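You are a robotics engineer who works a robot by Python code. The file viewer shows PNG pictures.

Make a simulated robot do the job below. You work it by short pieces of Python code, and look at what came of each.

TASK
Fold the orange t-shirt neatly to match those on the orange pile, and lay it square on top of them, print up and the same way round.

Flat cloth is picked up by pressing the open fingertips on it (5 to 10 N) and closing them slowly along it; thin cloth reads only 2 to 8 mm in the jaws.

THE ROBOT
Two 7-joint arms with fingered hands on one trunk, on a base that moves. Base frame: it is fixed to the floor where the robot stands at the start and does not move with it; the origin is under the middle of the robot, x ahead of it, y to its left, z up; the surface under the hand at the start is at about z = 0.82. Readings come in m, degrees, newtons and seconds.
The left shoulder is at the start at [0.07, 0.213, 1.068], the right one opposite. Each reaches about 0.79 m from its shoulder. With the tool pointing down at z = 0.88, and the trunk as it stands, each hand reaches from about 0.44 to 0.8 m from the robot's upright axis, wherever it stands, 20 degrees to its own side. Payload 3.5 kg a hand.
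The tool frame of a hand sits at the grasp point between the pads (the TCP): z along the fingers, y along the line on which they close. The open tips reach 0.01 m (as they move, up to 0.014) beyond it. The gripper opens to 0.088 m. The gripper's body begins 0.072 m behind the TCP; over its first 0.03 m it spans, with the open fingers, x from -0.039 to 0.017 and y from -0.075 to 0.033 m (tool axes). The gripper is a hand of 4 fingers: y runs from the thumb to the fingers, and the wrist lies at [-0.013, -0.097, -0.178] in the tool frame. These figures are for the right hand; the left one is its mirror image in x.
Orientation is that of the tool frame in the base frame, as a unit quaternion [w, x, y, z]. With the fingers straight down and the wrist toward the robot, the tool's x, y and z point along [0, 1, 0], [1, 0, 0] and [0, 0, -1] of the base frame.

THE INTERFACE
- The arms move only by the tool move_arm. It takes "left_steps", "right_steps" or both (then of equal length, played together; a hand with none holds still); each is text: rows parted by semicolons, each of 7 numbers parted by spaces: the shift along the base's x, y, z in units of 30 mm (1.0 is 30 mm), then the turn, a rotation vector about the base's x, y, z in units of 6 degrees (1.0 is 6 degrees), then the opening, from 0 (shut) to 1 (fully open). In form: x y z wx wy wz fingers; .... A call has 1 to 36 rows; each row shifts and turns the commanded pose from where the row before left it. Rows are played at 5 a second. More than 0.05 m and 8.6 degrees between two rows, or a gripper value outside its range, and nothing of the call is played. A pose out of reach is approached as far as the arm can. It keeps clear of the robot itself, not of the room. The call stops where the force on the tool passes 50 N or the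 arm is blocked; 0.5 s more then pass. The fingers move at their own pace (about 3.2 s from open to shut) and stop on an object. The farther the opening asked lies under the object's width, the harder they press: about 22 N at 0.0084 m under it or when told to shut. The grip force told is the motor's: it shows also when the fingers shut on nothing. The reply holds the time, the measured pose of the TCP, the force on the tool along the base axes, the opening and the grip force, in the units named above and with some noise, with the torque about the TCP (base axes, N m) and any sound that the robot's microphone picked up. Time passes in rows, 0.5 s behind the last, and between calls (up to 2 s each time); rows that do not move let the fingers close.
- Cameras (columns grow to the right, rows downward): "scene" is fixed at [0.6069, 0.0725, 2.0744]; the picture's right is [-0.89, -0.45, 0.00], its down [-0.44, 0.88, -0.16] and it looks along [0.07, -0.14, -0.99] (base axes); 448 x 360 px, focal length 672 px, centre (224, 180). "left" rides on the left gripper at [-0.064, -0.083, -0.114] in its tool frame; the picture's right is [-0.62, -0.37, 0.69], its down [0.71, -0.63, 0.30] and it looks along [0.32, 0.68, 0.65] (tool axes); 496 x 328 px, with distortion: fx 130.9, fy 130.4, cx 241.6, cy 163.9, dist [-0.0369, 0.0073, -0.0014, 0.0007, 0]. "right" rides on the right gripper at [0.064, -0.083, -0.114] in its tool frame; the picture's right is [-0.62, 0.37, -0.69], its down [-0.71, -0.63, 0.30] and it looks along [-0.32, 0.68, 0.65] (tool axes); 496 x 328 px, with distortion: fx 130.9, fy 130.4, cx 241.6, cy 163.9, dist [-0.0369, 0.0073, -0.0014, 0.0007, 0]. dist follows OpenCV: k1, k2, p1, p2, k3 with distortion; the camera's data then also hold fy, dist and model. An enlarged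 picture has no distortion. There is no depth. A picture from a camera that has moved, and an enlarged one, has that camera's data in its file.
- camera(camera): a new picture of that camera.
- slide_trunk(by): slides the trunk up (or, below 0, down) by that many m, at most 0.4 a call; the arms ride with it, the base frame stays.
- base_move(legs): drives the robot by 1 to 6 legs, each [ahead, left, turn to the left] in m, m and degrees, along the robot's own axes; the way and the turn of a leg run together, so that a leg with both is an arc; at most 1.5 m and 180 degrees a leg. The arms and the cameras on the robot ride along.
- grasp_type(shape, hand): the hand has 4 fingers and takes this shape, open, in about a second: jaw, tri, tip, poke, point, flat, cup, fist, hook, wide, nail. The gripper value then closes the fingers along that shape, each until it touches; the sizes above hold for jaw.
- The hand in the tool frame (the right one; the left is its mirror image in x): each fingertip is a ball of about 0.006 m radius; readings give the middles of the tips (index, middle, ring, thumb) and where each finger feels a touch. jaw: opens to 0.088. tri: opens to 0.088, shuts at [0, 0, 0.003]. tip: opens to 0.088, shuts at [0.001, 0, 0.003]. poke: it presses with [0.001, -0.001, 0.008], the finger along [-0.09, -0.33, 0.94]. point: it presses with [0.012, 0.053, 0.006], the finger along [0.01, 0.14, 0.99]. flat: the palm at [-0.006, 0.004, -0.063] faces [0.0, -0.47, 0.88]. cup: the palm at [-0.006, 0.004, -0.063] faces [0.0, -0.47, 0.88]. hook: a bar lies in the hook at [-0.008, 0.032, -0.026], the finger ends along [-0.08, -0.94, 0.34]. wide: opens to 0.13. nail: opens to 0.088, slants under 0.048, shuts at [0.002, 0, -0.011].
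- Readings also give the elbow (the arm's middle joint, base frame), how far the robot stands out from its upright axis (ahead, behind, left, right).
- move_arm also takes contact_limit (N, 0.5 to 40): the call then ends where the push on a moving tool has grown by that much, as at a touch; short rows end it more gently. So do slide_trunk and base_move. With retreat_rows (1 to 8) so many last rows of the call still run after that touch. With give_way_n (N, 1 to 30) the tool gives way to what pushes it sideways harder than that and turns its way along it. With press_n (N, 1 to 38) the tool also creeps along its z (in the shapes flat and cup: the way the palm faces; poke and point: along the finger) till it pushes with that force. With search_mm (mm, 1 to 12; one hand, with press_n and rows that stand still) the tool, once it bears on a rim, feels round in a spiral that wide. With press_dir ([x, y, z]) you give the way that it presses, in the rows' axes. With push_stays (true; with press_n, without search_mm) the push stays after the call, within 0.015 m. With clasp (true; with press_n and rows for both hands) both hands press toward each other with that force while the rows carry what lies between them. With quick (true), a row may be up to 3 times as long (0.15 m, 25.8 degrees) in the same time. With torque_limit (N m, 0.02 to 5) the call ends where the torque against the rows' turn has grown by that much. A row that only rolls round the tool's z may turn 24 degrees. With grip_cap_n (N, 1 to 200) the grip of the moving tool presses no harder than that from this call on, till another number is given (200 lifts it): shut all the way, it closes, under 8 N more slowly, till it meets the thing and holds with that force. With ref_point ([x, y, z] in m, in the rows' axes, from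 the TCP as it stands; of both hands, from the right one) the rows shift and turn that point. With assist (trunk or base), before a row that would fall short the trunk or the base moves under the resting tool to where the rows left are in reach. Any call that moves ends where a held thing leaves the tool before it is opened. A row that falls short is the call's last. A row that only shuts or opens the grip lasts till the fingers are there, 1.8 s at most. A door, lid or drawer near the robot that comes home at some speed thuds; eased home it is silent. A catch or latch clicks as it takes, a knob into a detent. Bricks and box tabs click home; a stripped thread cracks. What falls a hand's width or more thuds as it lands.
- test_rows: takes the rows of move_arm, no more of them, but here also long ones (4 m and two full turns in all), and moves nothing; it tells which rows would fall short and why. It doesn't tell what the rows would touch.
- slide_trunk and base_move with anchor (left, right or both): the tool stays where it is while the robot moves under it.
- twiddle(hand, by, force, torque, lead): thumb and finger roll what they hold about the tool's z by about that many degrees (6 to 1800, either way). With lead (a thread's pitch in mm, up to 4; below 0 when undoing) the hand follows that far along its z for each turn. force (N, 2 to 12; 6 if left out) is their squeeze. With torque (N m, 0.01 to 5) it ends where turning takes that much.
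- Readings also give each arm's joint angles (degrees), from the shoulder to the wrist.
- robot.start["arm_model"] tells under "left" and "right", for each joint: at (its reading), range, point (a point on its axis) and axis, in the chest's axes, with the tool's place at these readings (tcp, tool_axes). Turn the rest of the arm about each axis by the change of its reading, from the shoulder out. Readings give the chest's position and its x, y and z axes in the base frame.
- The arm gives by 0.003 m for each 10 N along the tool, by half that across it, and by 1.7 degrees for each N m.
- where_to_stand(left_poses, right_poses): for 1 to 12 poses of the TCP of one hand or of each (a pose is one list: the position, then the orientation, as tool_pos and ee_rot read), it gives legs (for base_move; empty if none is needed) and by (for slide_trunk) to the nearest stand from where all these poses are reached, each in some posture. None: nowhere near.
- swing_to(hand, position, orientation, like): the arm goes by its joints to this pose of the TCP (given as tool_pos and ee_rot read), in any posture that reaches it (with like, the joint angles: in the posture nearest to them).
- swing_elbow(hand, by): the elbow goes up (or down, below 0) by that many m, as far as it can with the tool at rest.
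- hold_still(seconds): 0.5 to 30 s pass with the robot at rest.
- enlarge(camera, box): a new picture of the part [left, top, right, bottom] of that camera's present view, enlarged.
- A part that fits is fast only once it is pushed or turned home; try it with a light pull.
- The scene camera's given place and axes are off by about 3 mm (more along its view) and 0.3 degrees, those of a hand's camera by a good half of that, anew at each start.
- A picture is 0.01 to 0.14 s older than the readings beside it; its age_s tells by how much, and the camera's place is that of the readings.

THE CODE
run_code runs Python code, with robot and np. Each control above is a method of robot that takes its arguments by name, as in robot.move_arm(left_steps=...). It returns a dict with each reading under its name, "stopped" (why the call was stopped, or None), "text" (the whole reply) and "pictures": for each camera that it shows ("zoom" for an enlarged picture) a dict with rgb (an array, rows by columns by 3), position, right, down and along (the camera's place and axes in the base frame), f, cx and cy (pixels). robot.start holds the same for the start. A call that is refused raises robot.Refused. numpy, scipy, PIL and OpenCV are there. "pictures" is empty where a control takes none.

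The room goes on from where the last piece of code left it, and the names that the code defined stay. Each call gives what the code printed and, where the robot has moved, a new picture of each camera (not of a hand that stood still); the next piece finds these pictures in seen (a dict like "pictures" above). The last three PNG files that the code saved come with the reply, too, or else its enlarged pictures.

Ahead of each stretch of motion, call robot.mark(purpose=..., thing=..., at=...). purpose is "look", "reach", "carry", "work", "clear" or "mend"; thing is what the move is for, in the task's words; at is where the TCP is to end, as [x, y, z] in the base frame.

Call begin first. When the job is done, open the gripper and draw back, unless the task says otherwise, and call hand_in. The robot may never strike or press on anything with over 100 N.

Request:
begin()

```text
The code runs in /workdir/runs/start0.
time: 0.0
left_tool_pos: [0.5368, 0.1758, 1.1297]
left_ee_rot: [0.001, 0.705, 0.71, 0.002]
left_ft_force: [0.0, 0.0, 0.0]
left_wrist_torque: [0.0, 0.0, 0.0]
left_grip_width: 0.0876
left_grasp_force: 0.1
left_shape: jaw
left_fingertips: [[-0.0049, 0.0491, 0.0026], [0.0088, 0.0493, 0.0032], [0.0228, 0.0501, -0.0003], [0.0003, -0.05, 0.0013]]
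left_joint angles: [152.1, 26.1, 56.0, 87.9, 68.5, -22.6, -30.3]
left_elbow: [0.2131, 0.321, 1.304]
right_tool_pos: [0.5164, -0.2233, 1.0463]
right_ee_rot: [0.0, 0.708, 0.706, 0.002]
right_ft_force: [0.0, 0.0, 0.0]
right_wrist_torque: [0.0, 0.0, 0.0]
right_grip_width: 0.0876
right_grasp_force: 0.0
right_shape: jaw
right_fingertips: [[0.005, 0.0495, 0.0026], [-0.0091, 0.0502, 0.0033], [-0.0231, 0.0497, -0.0006], [0.0002, -0.0498, 0.0006]]
right_joint angles: [152.7, 39.0, 48.4, 107.3, 60.7, -11.6, -25.6]
right_elbow: [0.1991, -0.3819, 1.275]
trunk travel left (down, up): [-0.631, 0.209]
robot x, y, heading: [0.0003, 0.0027, -0.0]
stands out: [0.6, 0.26, 0.4, 0.46]
chest position: [0.003, -0.0001, 1.0682]
chest axes: [[1.0, 0.0, -0.0029], [0.0, 1.0, 0.0003], [0.0029, -0.0003, 1.0]]
at 0 s; pictures: scene, right, left
```

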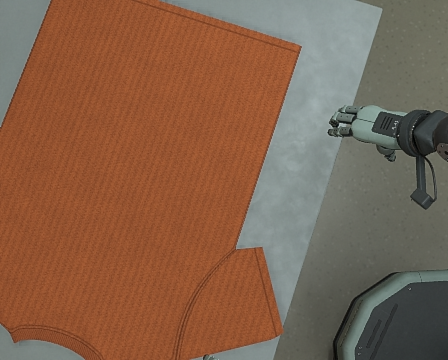

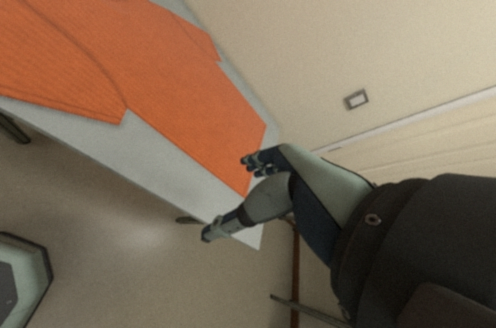

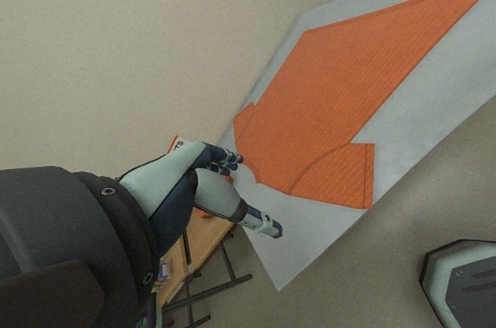

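```python
import numpy as np, cv2
from PIL import Image
print(robot.start.keys())
for k,v in robot.start['pictures'].items():
    print(k,{a:(b if a!='rgb' else b.shape) for a,b in v.items()})
print(robot.start['arm_model'])
for k,v in robot.start['pictures'].items():
    Image.fromarray(v['rgb']).resize((v['rgb'].shape[1]*3,v['rgb'].shape[0]*3),Image.LANCZOS).save(f'{k}_0.png')
```

```text
dict_keys(['stopped', 'text', 'time', 'left_tool_pos', 'left_ee_rot', 'left_ft_force', 'left_wrist_torque', 'left_grip_width', 'left_grasp_force', 'left_shape', 'left_fingertips', 'left_joint angles', 'left_elbow', 'right_tool_pos', 'right_ee_rot', 'right_ft_force', 'right_wrist_torque', 'right_grip_width', 'right_grasp_force', 'right_shape', 'right_fingertips', 'right_joint angles', 'right_elbow', 'trunk travel left (down, up)', 'robot x, y, heading', 'stands out', 'chest position', 'chest axes', 'pictures', 'arm_model'])
scene {'position': array([0.6069, 0.0725, 2.0744]), 'right': array([-0.8943, -0.4474,  0.    ]), 'down': array([-0.4415,  0.8826, -0.1617]), 'along': array([ 0.0724, -0.1446, -0.9868]), 'f': 671.8, 'cx': 224.0, 'cy': 180.0, 'age_s': 0.095, 'rgb': (360, 448, 3)}
right {'position': array([ 0.4325, -0.1586,  1.1608]), 'right': array([ 0.3641, -0.623 ,  0.6923]), 'down': array([-0.6309, -0.7118, -0.3087]), 'along': array([ 0.6851, -0.3243, -0.6522]), 'f': 130.9, 'cx': 241.6, 'cy': 163.9, 'fy': 130.4, 'dist': array([-0.0369,  0.0073, -0.0014,  0.0007,  0.    ]), 'model': 'radial', 'age_s': 0.046, 'rgb': (328, 496, 3)}
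left {'position': array([0.453 , 0.1113, 1.2447]), 'right': array([-0.3591, -0.6228, -0.6952]), 'down': array([-0.6337,  0.7095, -0.3084]), 'along': array([ 0.6852,  0.3298, -0.6494]), 'f': 130.9, 'cx': 241.6, 'cy': 163.9, 'fy': 130.4, 'dist': array([-0.0369,  0.0073, -0.0014,  0.0007,  0.    ]), 'model': 'radial', 'age_s': 0.045, 'rgb': (328, 496, 3)}
{'left': {'at': [152.07, 26.11, 55.99, 87.86, 68.46, -22.61, -30.27], 'range': [[-66.0, 170.0], [-23.0, 147.0], [-147.0, 147.0], [2.0, 144.0], [-84.0, 84.0], [-115.0, 115.0], [-172.0, 172.0]], 'point': [[0.0669, 0.1457, 0.0003], [0.0669, 0.2132, 0.0003], [0.104, 0.2522, 0.0706], [0.2096, 0.3216, 0.2365], [0.3717, 0.174, 0.2798], [0.4314, 0.1884, 0.2416], [0.465, 0.1887, 0.1981]], 'axis': [[0.0, -1.0, 0.0003], [-0.8848, 0.0001, 0.4659], [-0.4184, -0.4404, -0.7944], [0.6188, 0.5021, -0.6042], [0.3932, 0.4679, 0.7915], [0.4054, -0.8609, 0.3074], [-0.6106, -0.0048, 0.7919]], 'slides': [False, False, False, False, False, False, False], 'tcp': [0.5303, 0.1766, 0.0649], 'tool_axes': [[-0.0073, 1.0, 0.0005], [0.9999, 0.0073, 0.0111], [0.0111, 0.0005, -0.9999]]}, 'right': {'at': [152.69, 38.96, 48.43, 107.27, 60.71, -11.55, -25.61], 'range': [[-66.0, 170.0], [-23.0, 147.0], [-147.0, 147.0], [2.0, 144.0], [-84.0, 84.0], [-115.0, 115.0], [-172.0, 172.0]], 'point': [[0.0669, -0.1451, 0.0004], [0.0669, -0.2126, 0.0004], [0.0984, -0.2682, 0.0617], [0.1949, -0.3812, 0.208], [0.3587, -0.2291, 0.207], [0.4121, -0.2354, 0.1587], [0.4456, -0.2354, 0.1151]], 'axis': [[0.0, -1.0, 0.0003], [0.8898, -0.0001, -0.4563], [0.3548, -0.6286, 0.6921], [-0.4753, 0.5161, 0.7125], [-0.5778, 0.4275, -0.6952], [-0.346, -0.8998, -0.2658], [0.6085, 0.0004, -0.7936]], 'slides': [False, False, False, False, False, False, False], 'tcp': [0.5105, -0.2226, -0.0182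], 'tool_axes': [[0.0034, 1.0, 0.003], [1.0, -0.0034, 0.0084], [0.0084, 0.003, -1.0]]}}
at 0 s; pictures: scene_0.png, right_0.png, left_0.png
```

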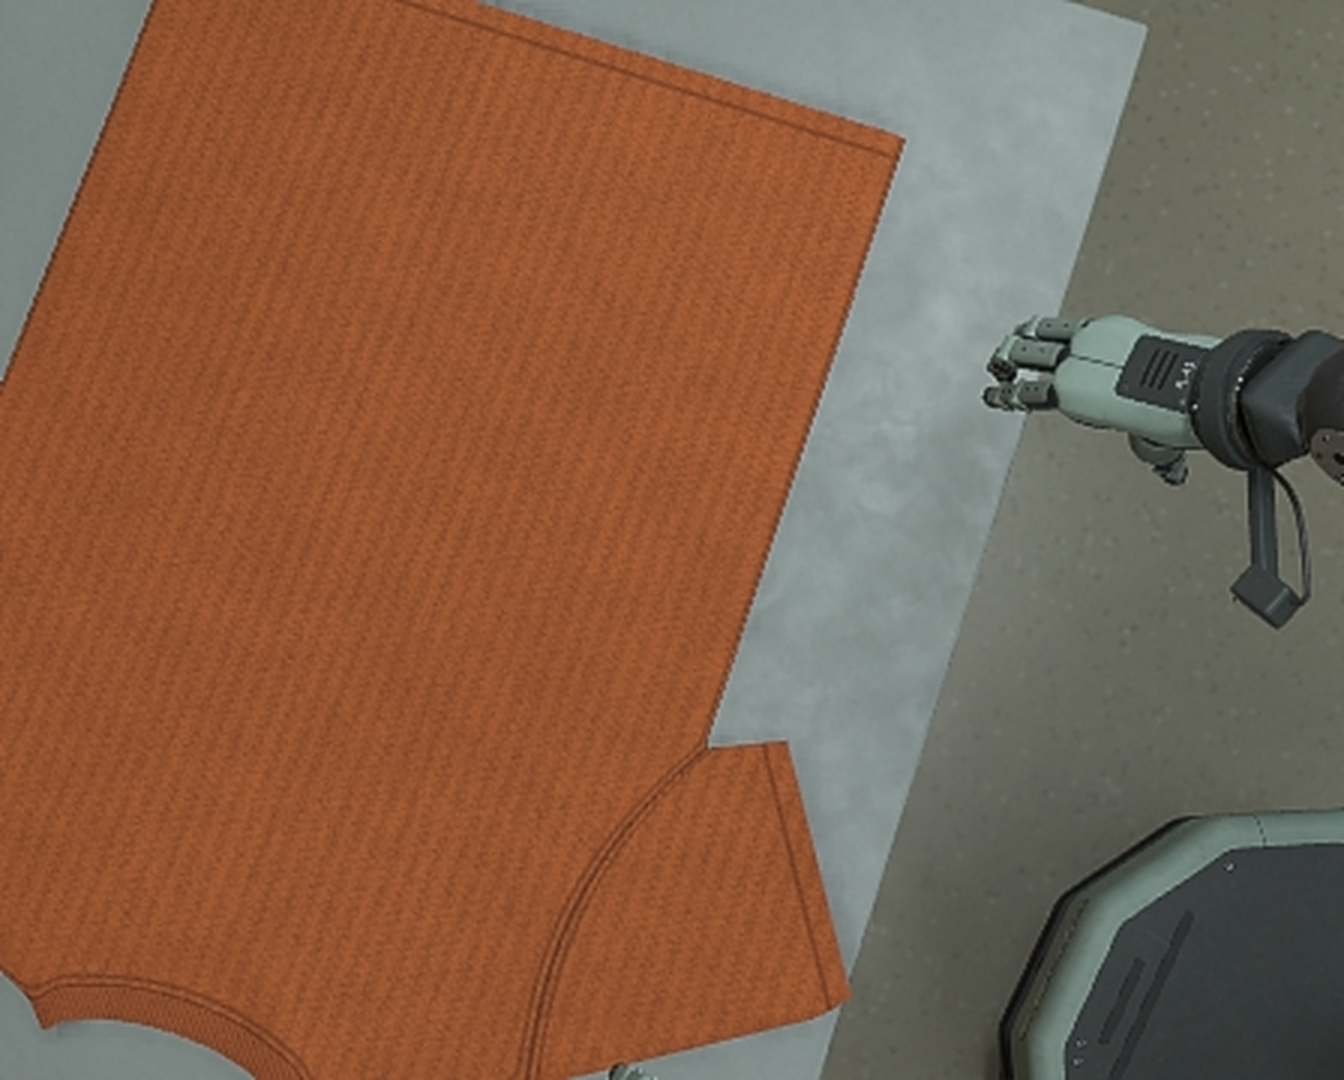

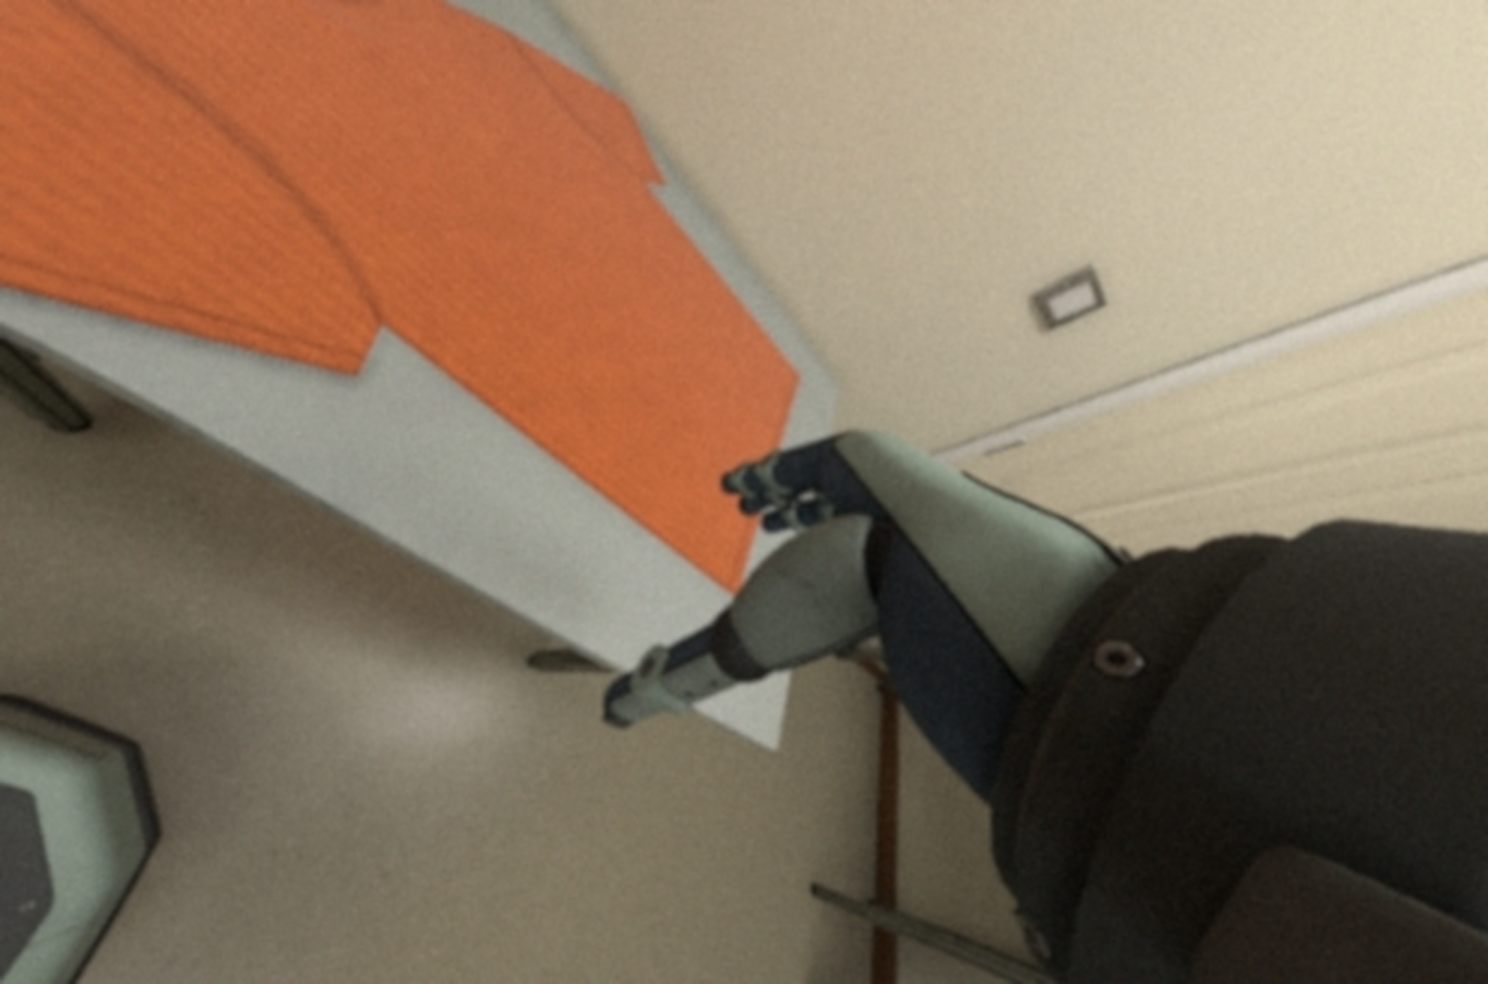

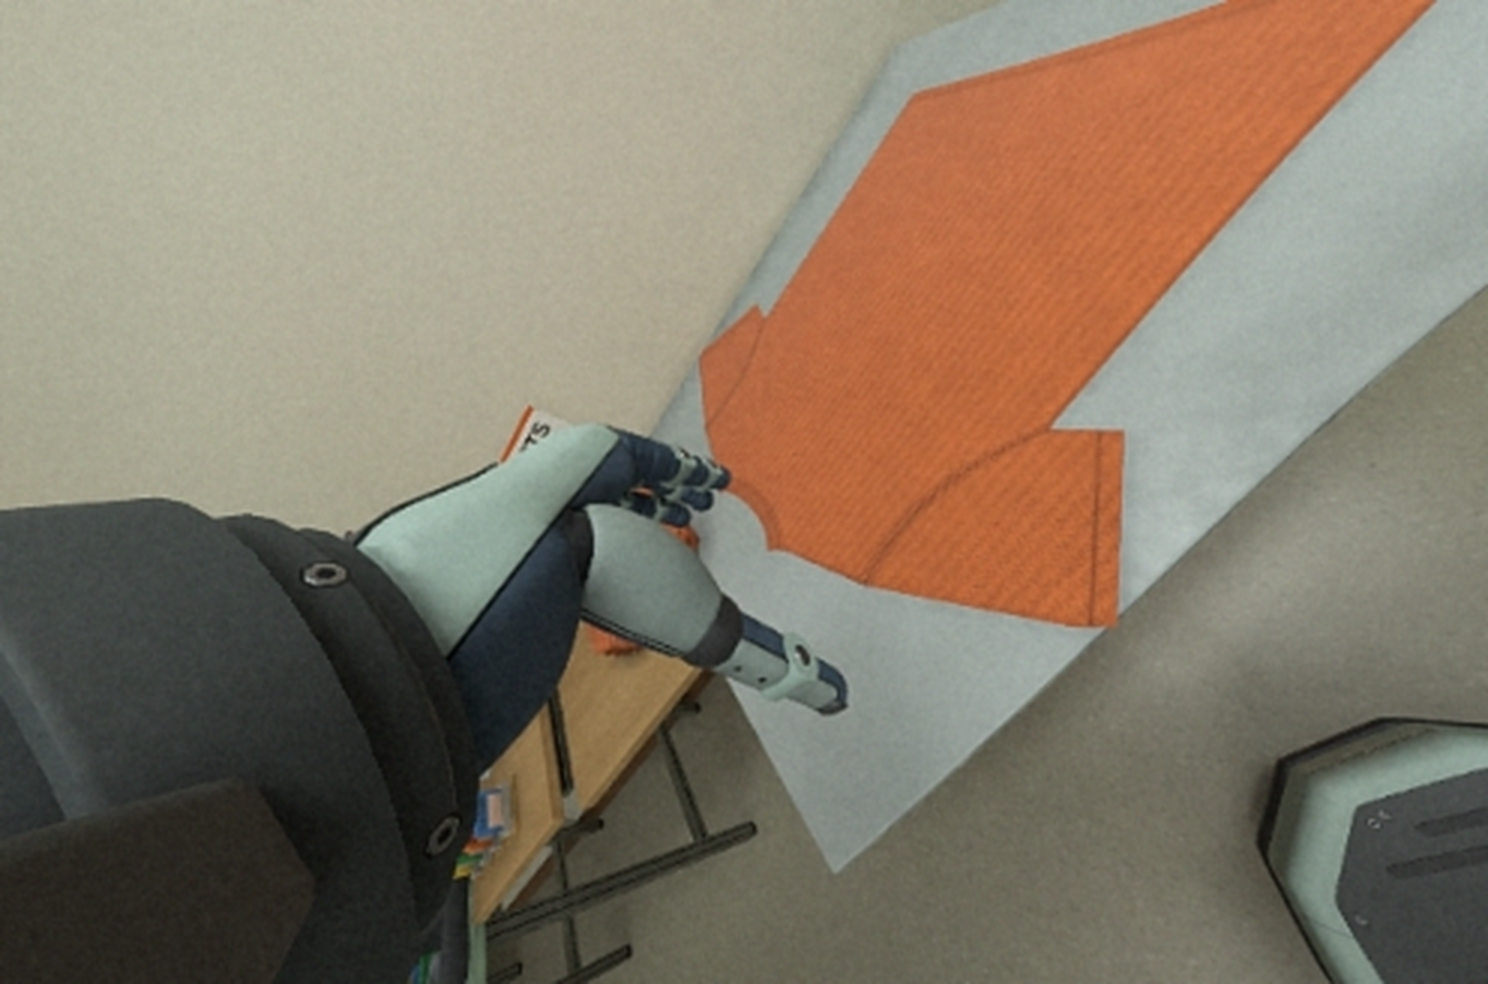

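```python
def proj(cam,P):
    P=np.asarray(P,float); d=P-cam['position']
    x=d@cam['right']; y=d@cam['down']; z=d@cam['along']
    zz=np.where(z>1e-3,z,np.nan)
    x=x/zz; y=y/zz
    if cam.get('dist') is not None:
        k1,k2,p1,p2,k3=cam['dist']; r2=x*x+y*y
        rad=1+k1*r2+k2*r2**2+k3*r2**3
        xd=x*rad+2*p1*x*y+p2*(r2+2*x*x); yd=y*rad+p1*(r2+2*y*y)+2*p2*x*y
        x,y=xd,yd
    return np.stack([cam['cx']+cam['f']*x, cam['cy']+cam.get('fy',cam['f'])*y],-1)
def ray(cam,u,v):
    K=np.array([[cam['f'],0,cam['cx']],[0,cam.get('fy',cam['f']),cam['cy']],[0,0,1]])
    if cam.get('dist') is not None:
        x,y=cv2.undistortPointsIter(np.array([[[u,v]]],float),K,np.array(cam['dist']),None,None,(3,100,1e-9))[0,0]
    else: x,y=(u-cam['cx'])/cam['f'],(v-cam['cy'])/cam.get('fy',cam['f'])
    d=x*cam['right']+y*cam['down']+cam['along']
    return d/np.linalg.norm(d)
def pix(cam,u,v,z=0.82):
    d=ray(cam,u,v); t=(z-cam['position'][2])/d[2]
    return cam['position']+t*d
def ortho(cam,x0,x1,y0,y1,z=0.82,res=0.001,grid=0.1,name=None):
    # picture: up = +x, left = +y
    xs=np.arange(x1,x0,-res); ys=np.arange(y1,y0,-res)
    X,Y=np.meshgrid(xs,ys,indexing='ij')
    uv=proj(cam,np.stack([X,Y,np.full_like(X,z)],-1))
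    uv=np.nan_to_num(uv,nan=-1e4).astype(np.float32)
    im=cv2.remap(cam['rgb'],uv[...,0],uv[...,1],cv2.INTER_CUBIC)
    if grid:
        im=im.copy()
        for gx in np.arange(np.ceil(x0/grid)*grid,x1,grid):
            r=int(round((x1-gx)/res)); 
            ov=im.copy(); cv2.line(ov,(0,r),(im.shape[1],r),(255,255,255),1); im=cv2.addWeighted(ov,.4,im,.6,0)
            cv2.putText(im,f'{gx:.2f}',(2,r-2),0,.45,(255,255,0),1)
        for gy in np.arange(np.ceil(y0/grid)*grid,y1,grid):
            c=int(round((y1-gy)/res))
            ov=im.copy(); cv2.line(ov,(c,0),(c,im.shape[0]),(255,255,255),1); im=cv2.addWeighted(ov,.4,im,.6,0)
            cv2.putText(im,f'{gy:.2f}',(c+2,12),0,.45,(255,255,0),1)
    if name: Image.fromarray(im).save(name)
    return im
S0=robot.start['pictures']
ortho(S0['scene'],0.2,1.4,-0.7,0.7,res=0.00125,name='o_s.png')
ortho(S0['left'],0.2,1.6,-0.7,1.5,res=0.0018,name='o_l.png')
r=robot.enlarge(camera='left',box=[130,110,290,270]); print({a:(b if a!='rgb' else b.shape) for a,b in r['pictures']['zoom'].items()})
Image.fromarray(r['pictures']['zoom']['rgb']).save('z.png')
```

```text
{'position': array([0.453 , 0.1113, 1.2447]), 'right': array([-0.3591, -0.6228, -0.6952]), 'down': array([-0.6337,  0.7095, -0.3084]), 'along': array([ 0.6852,  0.3298, -0.6494]), 'f': 254.0, 'cx': 313.0, 'cy': 107.7, 'age_s': 0.045, 'rgb': (324, 496, 3)}
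at 0 s; pictures: o_s.png, o_l.png, z.png
```

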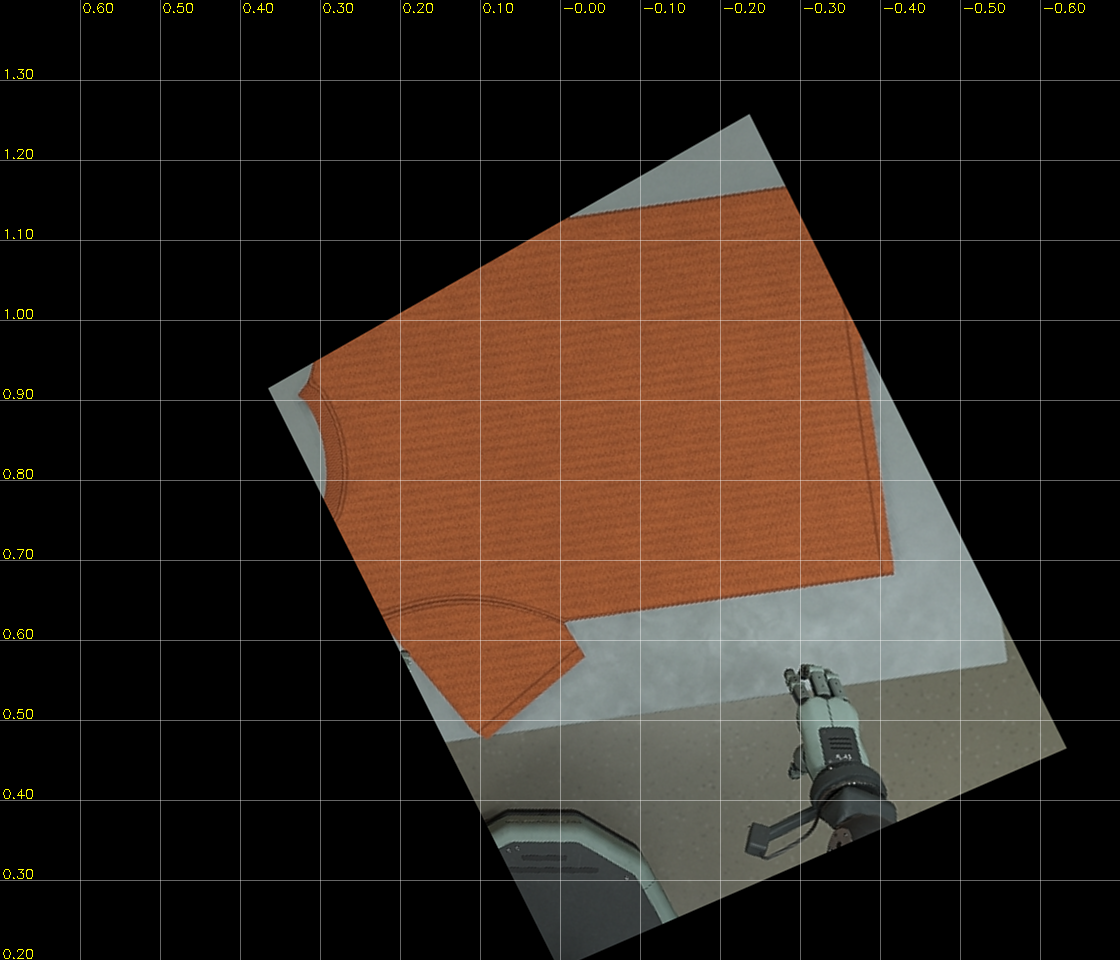

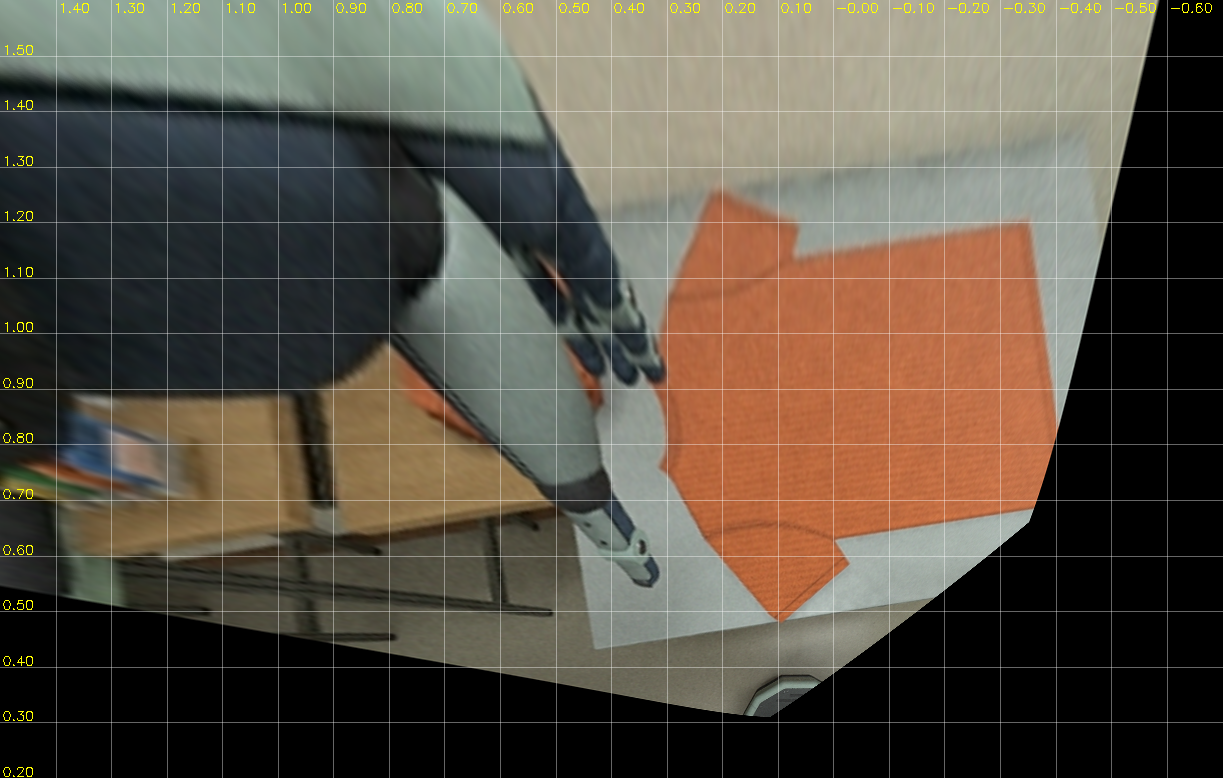

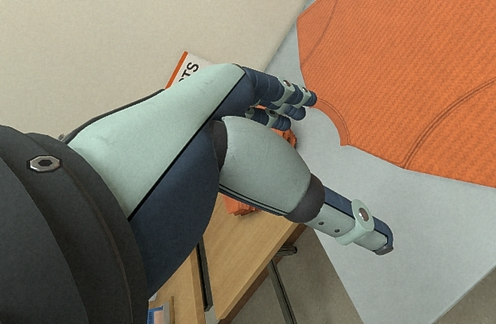

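```python
from scipy.spatial.transform import Rotation as Rot, Slerp
ST=dict(robot.start)
def upd(r):
    for k,v in r.items():
        if k!='pictures': ST[k]=v
    return r
def q2R(q): return Rot.from_quat([q[1],q[2],q[3],q[0]])
def R2q(R):
    q=R.as_quat(); return [float(q[3]),float(q[0]),float(q[1]),float(q[2])]
DOWN=Rot.from_matrix(np.array([[0,1,0],[1,0,0],[0,0,-1]],float).T)
def ori(yaw=0,pitch=0,roll=0):
    # yaw about base z; pitch>0 swings the fingers forward (away from the wrist); roll about the heading
    return Rot.from_euler('z',yaw,degrees=True)*Rot.from_euler('x',roll,degrees=True)*Rot.from_euler('y',-pitch,degrees=True)*DOWN
def pose(h): return np.array(ST[h+'_tool_pos'],float), q2R(ST[h+'_ee_rot'])
def rows_from(h,P,Rs,G,start=None):
    p,R=pose(h) if start is None else start
    out=[]
    for pp,RR,g in zip(P,Rs,G):
        d=(np.array(pp)-p)/0.03; w=np.degrees((RR*R.inv()).as_rotvec())/6
        out.append(' '.join(f'{v:.4f}' for v in [*d,*w,g])); p=np.array(pp); R=RR
    return '; '.join(out)
def ease(n):
    t=np.arange(1,n+1)/n
    return 0.5*t+0.5*(0.5-0.5*np.cos(np.pi*t))
def line(p0,R0,p1,R1,g0,g1,n):
    s=ease(n); sl=Slerp([0,1],Rot.concatenate([R0,R1]))
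    return [p0+(np.array(p1)-p0)*a for a in s],[sl(min(a,1.0)) for a in s],[g0+(g1-g0)*a for a in s]
def nrows(p0,R0,p1,R1,v=0.033,w=6):
    return int(max(2,np.ceil(np.linalg.norm(np.array(p1)-p0)/v),np.ceil(np.degrees((R1*R0.inv()).magnitude())/w)))
def show(r,keys=('tool_pos','ee_rot','ft_force','grip_width','grasp_force')):
    print('t',r.get('time'),'stopped:',r.get('stopped'))
    for h in('left','right'):
        print(' ',h,{k:r.get(h+'_'+k) for k in keys})
p0,R0=pose('left'); p1=np.array([0.64,0.46,1.17]); R1=ori(48)
P,Rs,G=line(p0,R0,p1,R1,1,1,nrows(p0,R0,p1,R1))
rows=rows_from('left',P,Rs,G)
t=robot.test_rows(left_steps=rows); print(t['text'])
```

```text
left hand would fall short: row 10 (row 10: the arm is stretched; short by 0.006 m and 1.0 degrees; the last pose is in reach with the trunk moved by 0.15 m; with assist the robot looks for a place from which the rows are in reach)
left fingertips at the last pose, as now bent (base frame): [[0.675, 0.494, 1.168], [0.665, 0.504, 1.167], [0.655, 0.513, 1.17], [0.605, 0.423, 1.169]]
at 0 s; pictures: scene
```

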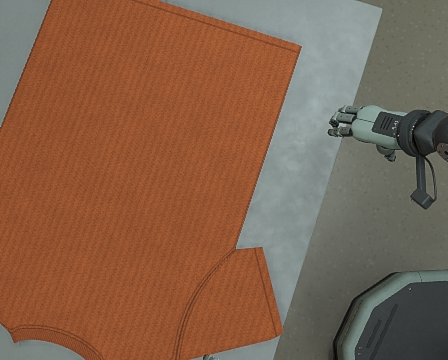

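```python
p0,R0=pose('left'); p1=np.array([0.61,0.44,1.15]); R1=ori(46)
P,Rs,G=line(p0,R0,p1,R1,1,1,nrows(p0,R0,p1,R1))
rows=rows_from('left',P,Rs,G)
t=robot.test_rows(left_steps=rows); print(t['text'])
if 'fall short' not in t['text'] or 'would fall short' not in t['text']:
    robot.mark(purpose='look',thing='the orange pile',at=p1.tolist())
    r=upd(robot.move_arm(left_steps=rows)); show(r)
```

```text
every row is in reach
left fingertips at the last pose, as now bent (base frame): [[0.646, 0.472, 1.149], [0.637, 0.483, 1.148], [0.627, 0.492, 1.151], [0.574, 0.404, 1.149]]
t 2.3 stopped: None
  left {'tool_pos': [0.6105, 0.4403, 1.1509], 'ee_rot': [-0.001, 0.373, 0.928, -0.002], 'ft_force': [-0.4, 0.2, 0.1], 'grip_width': 0.0876, 'grasp_force': 0.1}
  right {'tool_pos': [0.5166, -0.2224, 1.0469], 'ee_rot': [-0.001, 0.708, 0.706, 0.002], 'ft_force': [0.2, 0.3, 0.2], 'grip_width': 0.0876, 'grasp_force': 0.1}
at 2 s; pictures: scene, left
```

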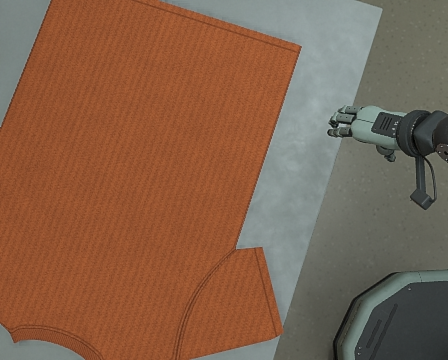

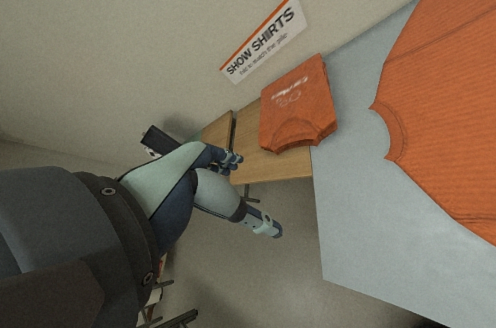

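```python
L1=seen['left']
def zoom(cam,box,name=None,scale=2):
    z=robot.enlarge(camera=cam,box=box)['pictures']['zoom']
    if name: Image.fromarray(z['rgb']).resize((z['rgb'].shape[1]*scale,z['rgb'].shape[0]*scale),Image.LANCZOS).save(name)
    return z
Z1=zoom('left',[240,45,360,165],'z1.png',3)
Z2=zoom('left',[210,0,320,95],'z2.png',2)
print({a:(b if a!='rgb' else b.shape) for a,b in Z1.items()})
ortho(L1,0.3,1.5,-0.2,1.2,res=0.0013,name='o_l.png')
```

```text
{'position': array([0.5992, 0.3361, 1.2666]), 'right': array([ 0.1917, -0.6972, -0.6908]), 'down': array([-0.952 ,  0.0389, -0.3034]), 'along': array([ 0.2384,  0.7158, -0.6563]), 'f': 339.3, 'cx': 90.8, 'cy': 320.9, 'age_s': 0.045, 'rgb': (324, 496, 3)}
at 2 s; pictures: z1.png, z2.png, o_l.png
```

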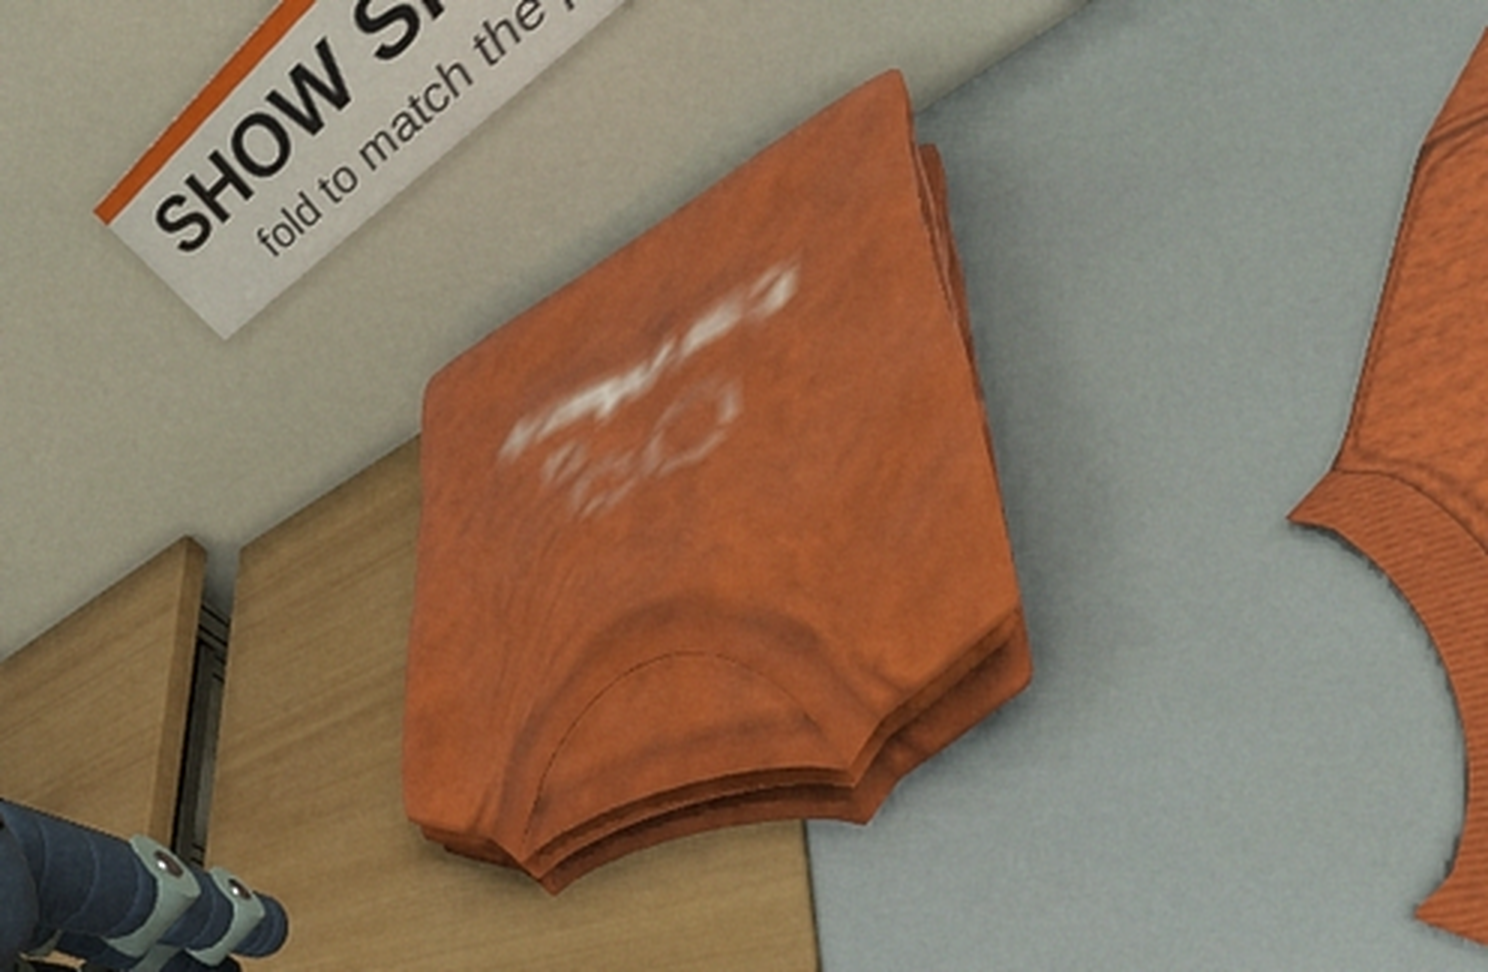

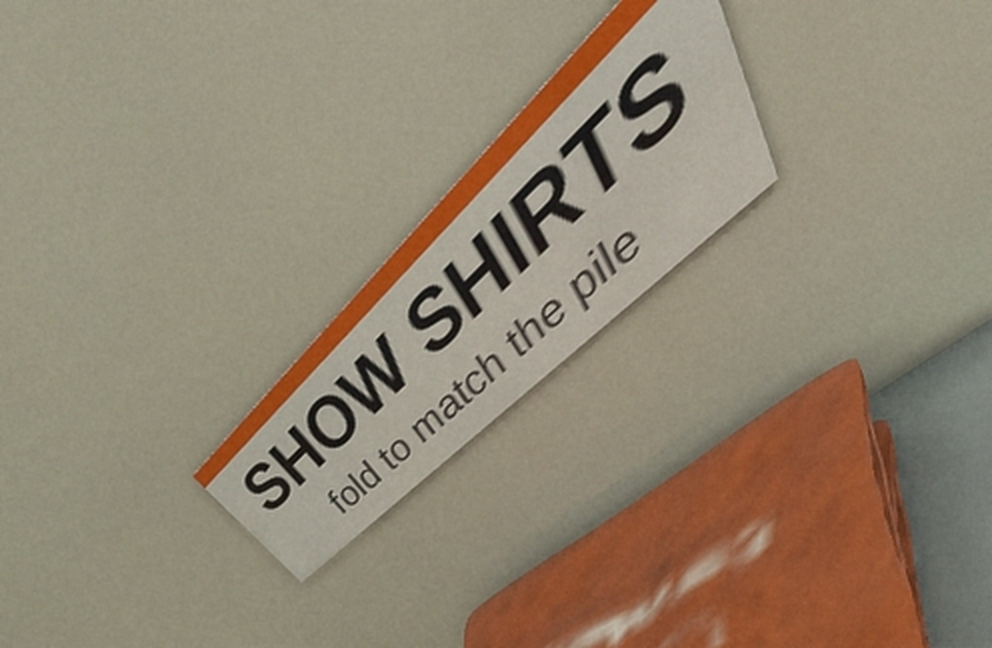

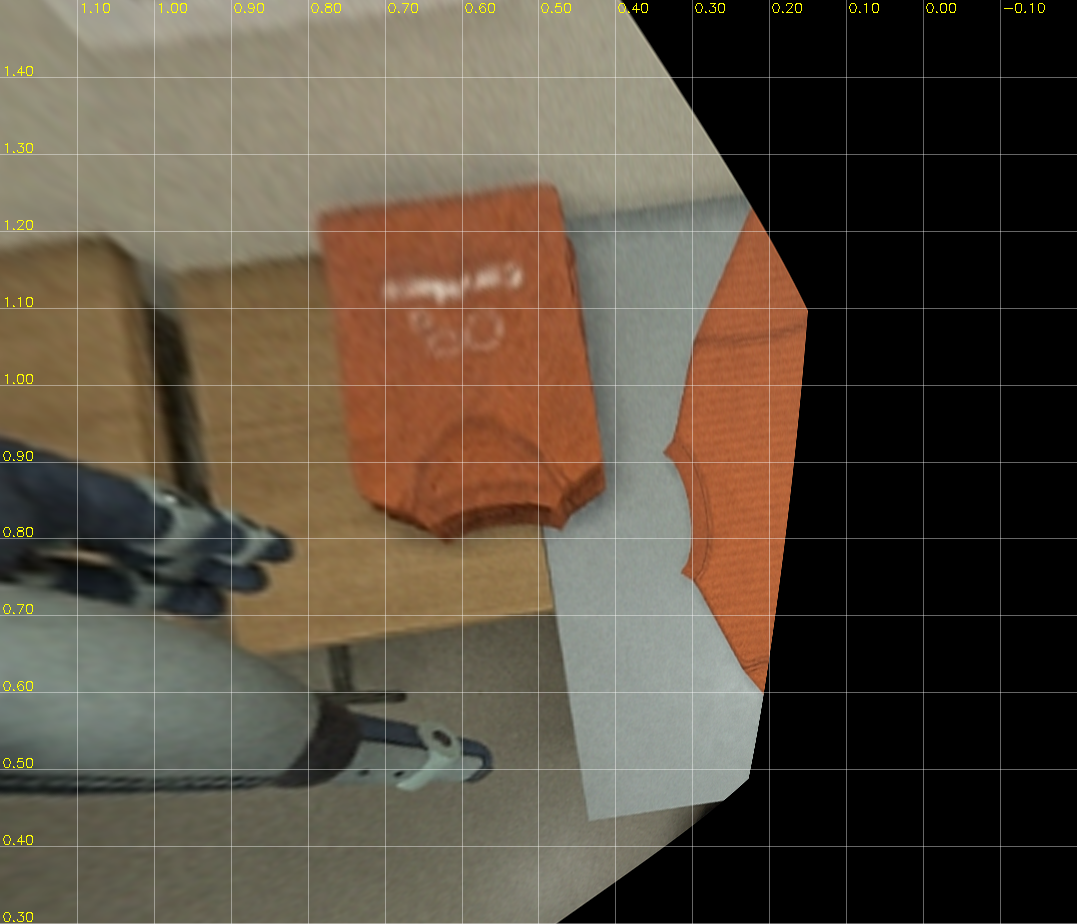

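```python
def zp(Z,u,v,z,s=3): return pix(Z,(u+0.5)/s-0.5,(v+0.5)/s-0.5,z)
a=zp(Z1,1288,519,.822); b=zp(Z1,1415,915,.822); print('flat collar',a,b,np.linalg.norm(a-b))
a=zp(Z1,553,893,.825); b=zp(Z1,868,822,.825); print('bottom collar',a,b,np.linalg.norm(a-b))
for z in(.84,.85,.86,.87,.88):
    a=zp(Z1,530,868,z); b=zp(Z1,853,768,z)
    c=[zp(Z1,*p,z) for p in[(897,70),(428,385),(408,815),(1020,605)]]
    print(z,'collar',a.round(3),b.round(3),np.linalg.norm(a-b).round(3),[x[:2].round(3) for x in c], 'w',np.linalg.norm(c[0]-c[1]).round(3),np.linalg.norm(c[2]-c[3]).round(3))
print('bottom corners',zp(Z1,1031,680,.825),zp(Z1,935,147,.83))
Za=zoom('left',[290,95,345,160],'z1.png',3)
Zb=zoom('left',[300,45,350,110],'z2.png',3)
Zc=zoom('left',[250,120,300,165],'z3.png',3)
```

```text
flat collar [0.90923557 0.33751769 0.822     ] [0.75580076 0.31476092 0.822     ] 0.15511321739180184
bottom collar [0.79039359 0.61529984 0.825     ] [0.80876512 0.46764371 0.825     ] 0.14879463830439665
0.84 collar [0.799 0.621 0.84 ] [0.828 0.47  0.84 ] 0.154 [array([1.224, 0.47 ]), array([1.185, 0.762]), array([0.844, 0.711]), array([0.888, 0.413])] w 0.295 0.301
0.85 collar [0.795 0.615 0.85 ] [0.822 0.467 0.85 ] 0.15 [array([1.21 , 0.467]), array([1.171, 0.752]), array([0.838, 0.702]), array([0.881, 0.411])] w 0.288 0.294
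0.86 collar [0.79  0.608 0.86 ] [0.817 0.464 0.86 ] 0.147 [array([1.195, 0.463]), array([1.158, 0.742]), array([0.832, 0.693]), array([0.874, 0.41 ])] w 0.281 0.287
0.87 collar [0.785 0.601 0.87 ] [0.811 0.461 0.87 ] 0.143 [array([1.18, 0.46]), array([1.144, 0.732]), array([0.826, 0.685]), array([0.868, 0.408])] w 0.274 0.28
0.88 collar [0.781 0.595 0.88 ] [0.806 0.458 0.88 ] 0.14 [array([1.166, 0.457]), array([1.13 , 0.722]), array([0.821, 0.676]), array([0.861, 0.406])] w 0.267 0.273
bottom corners [0.86207758 0.41176058 0.825     ] [1.17002077 0.45333813 0.83      ]
at 2 s; pictures: z1.png, z2.png, z3.png
```

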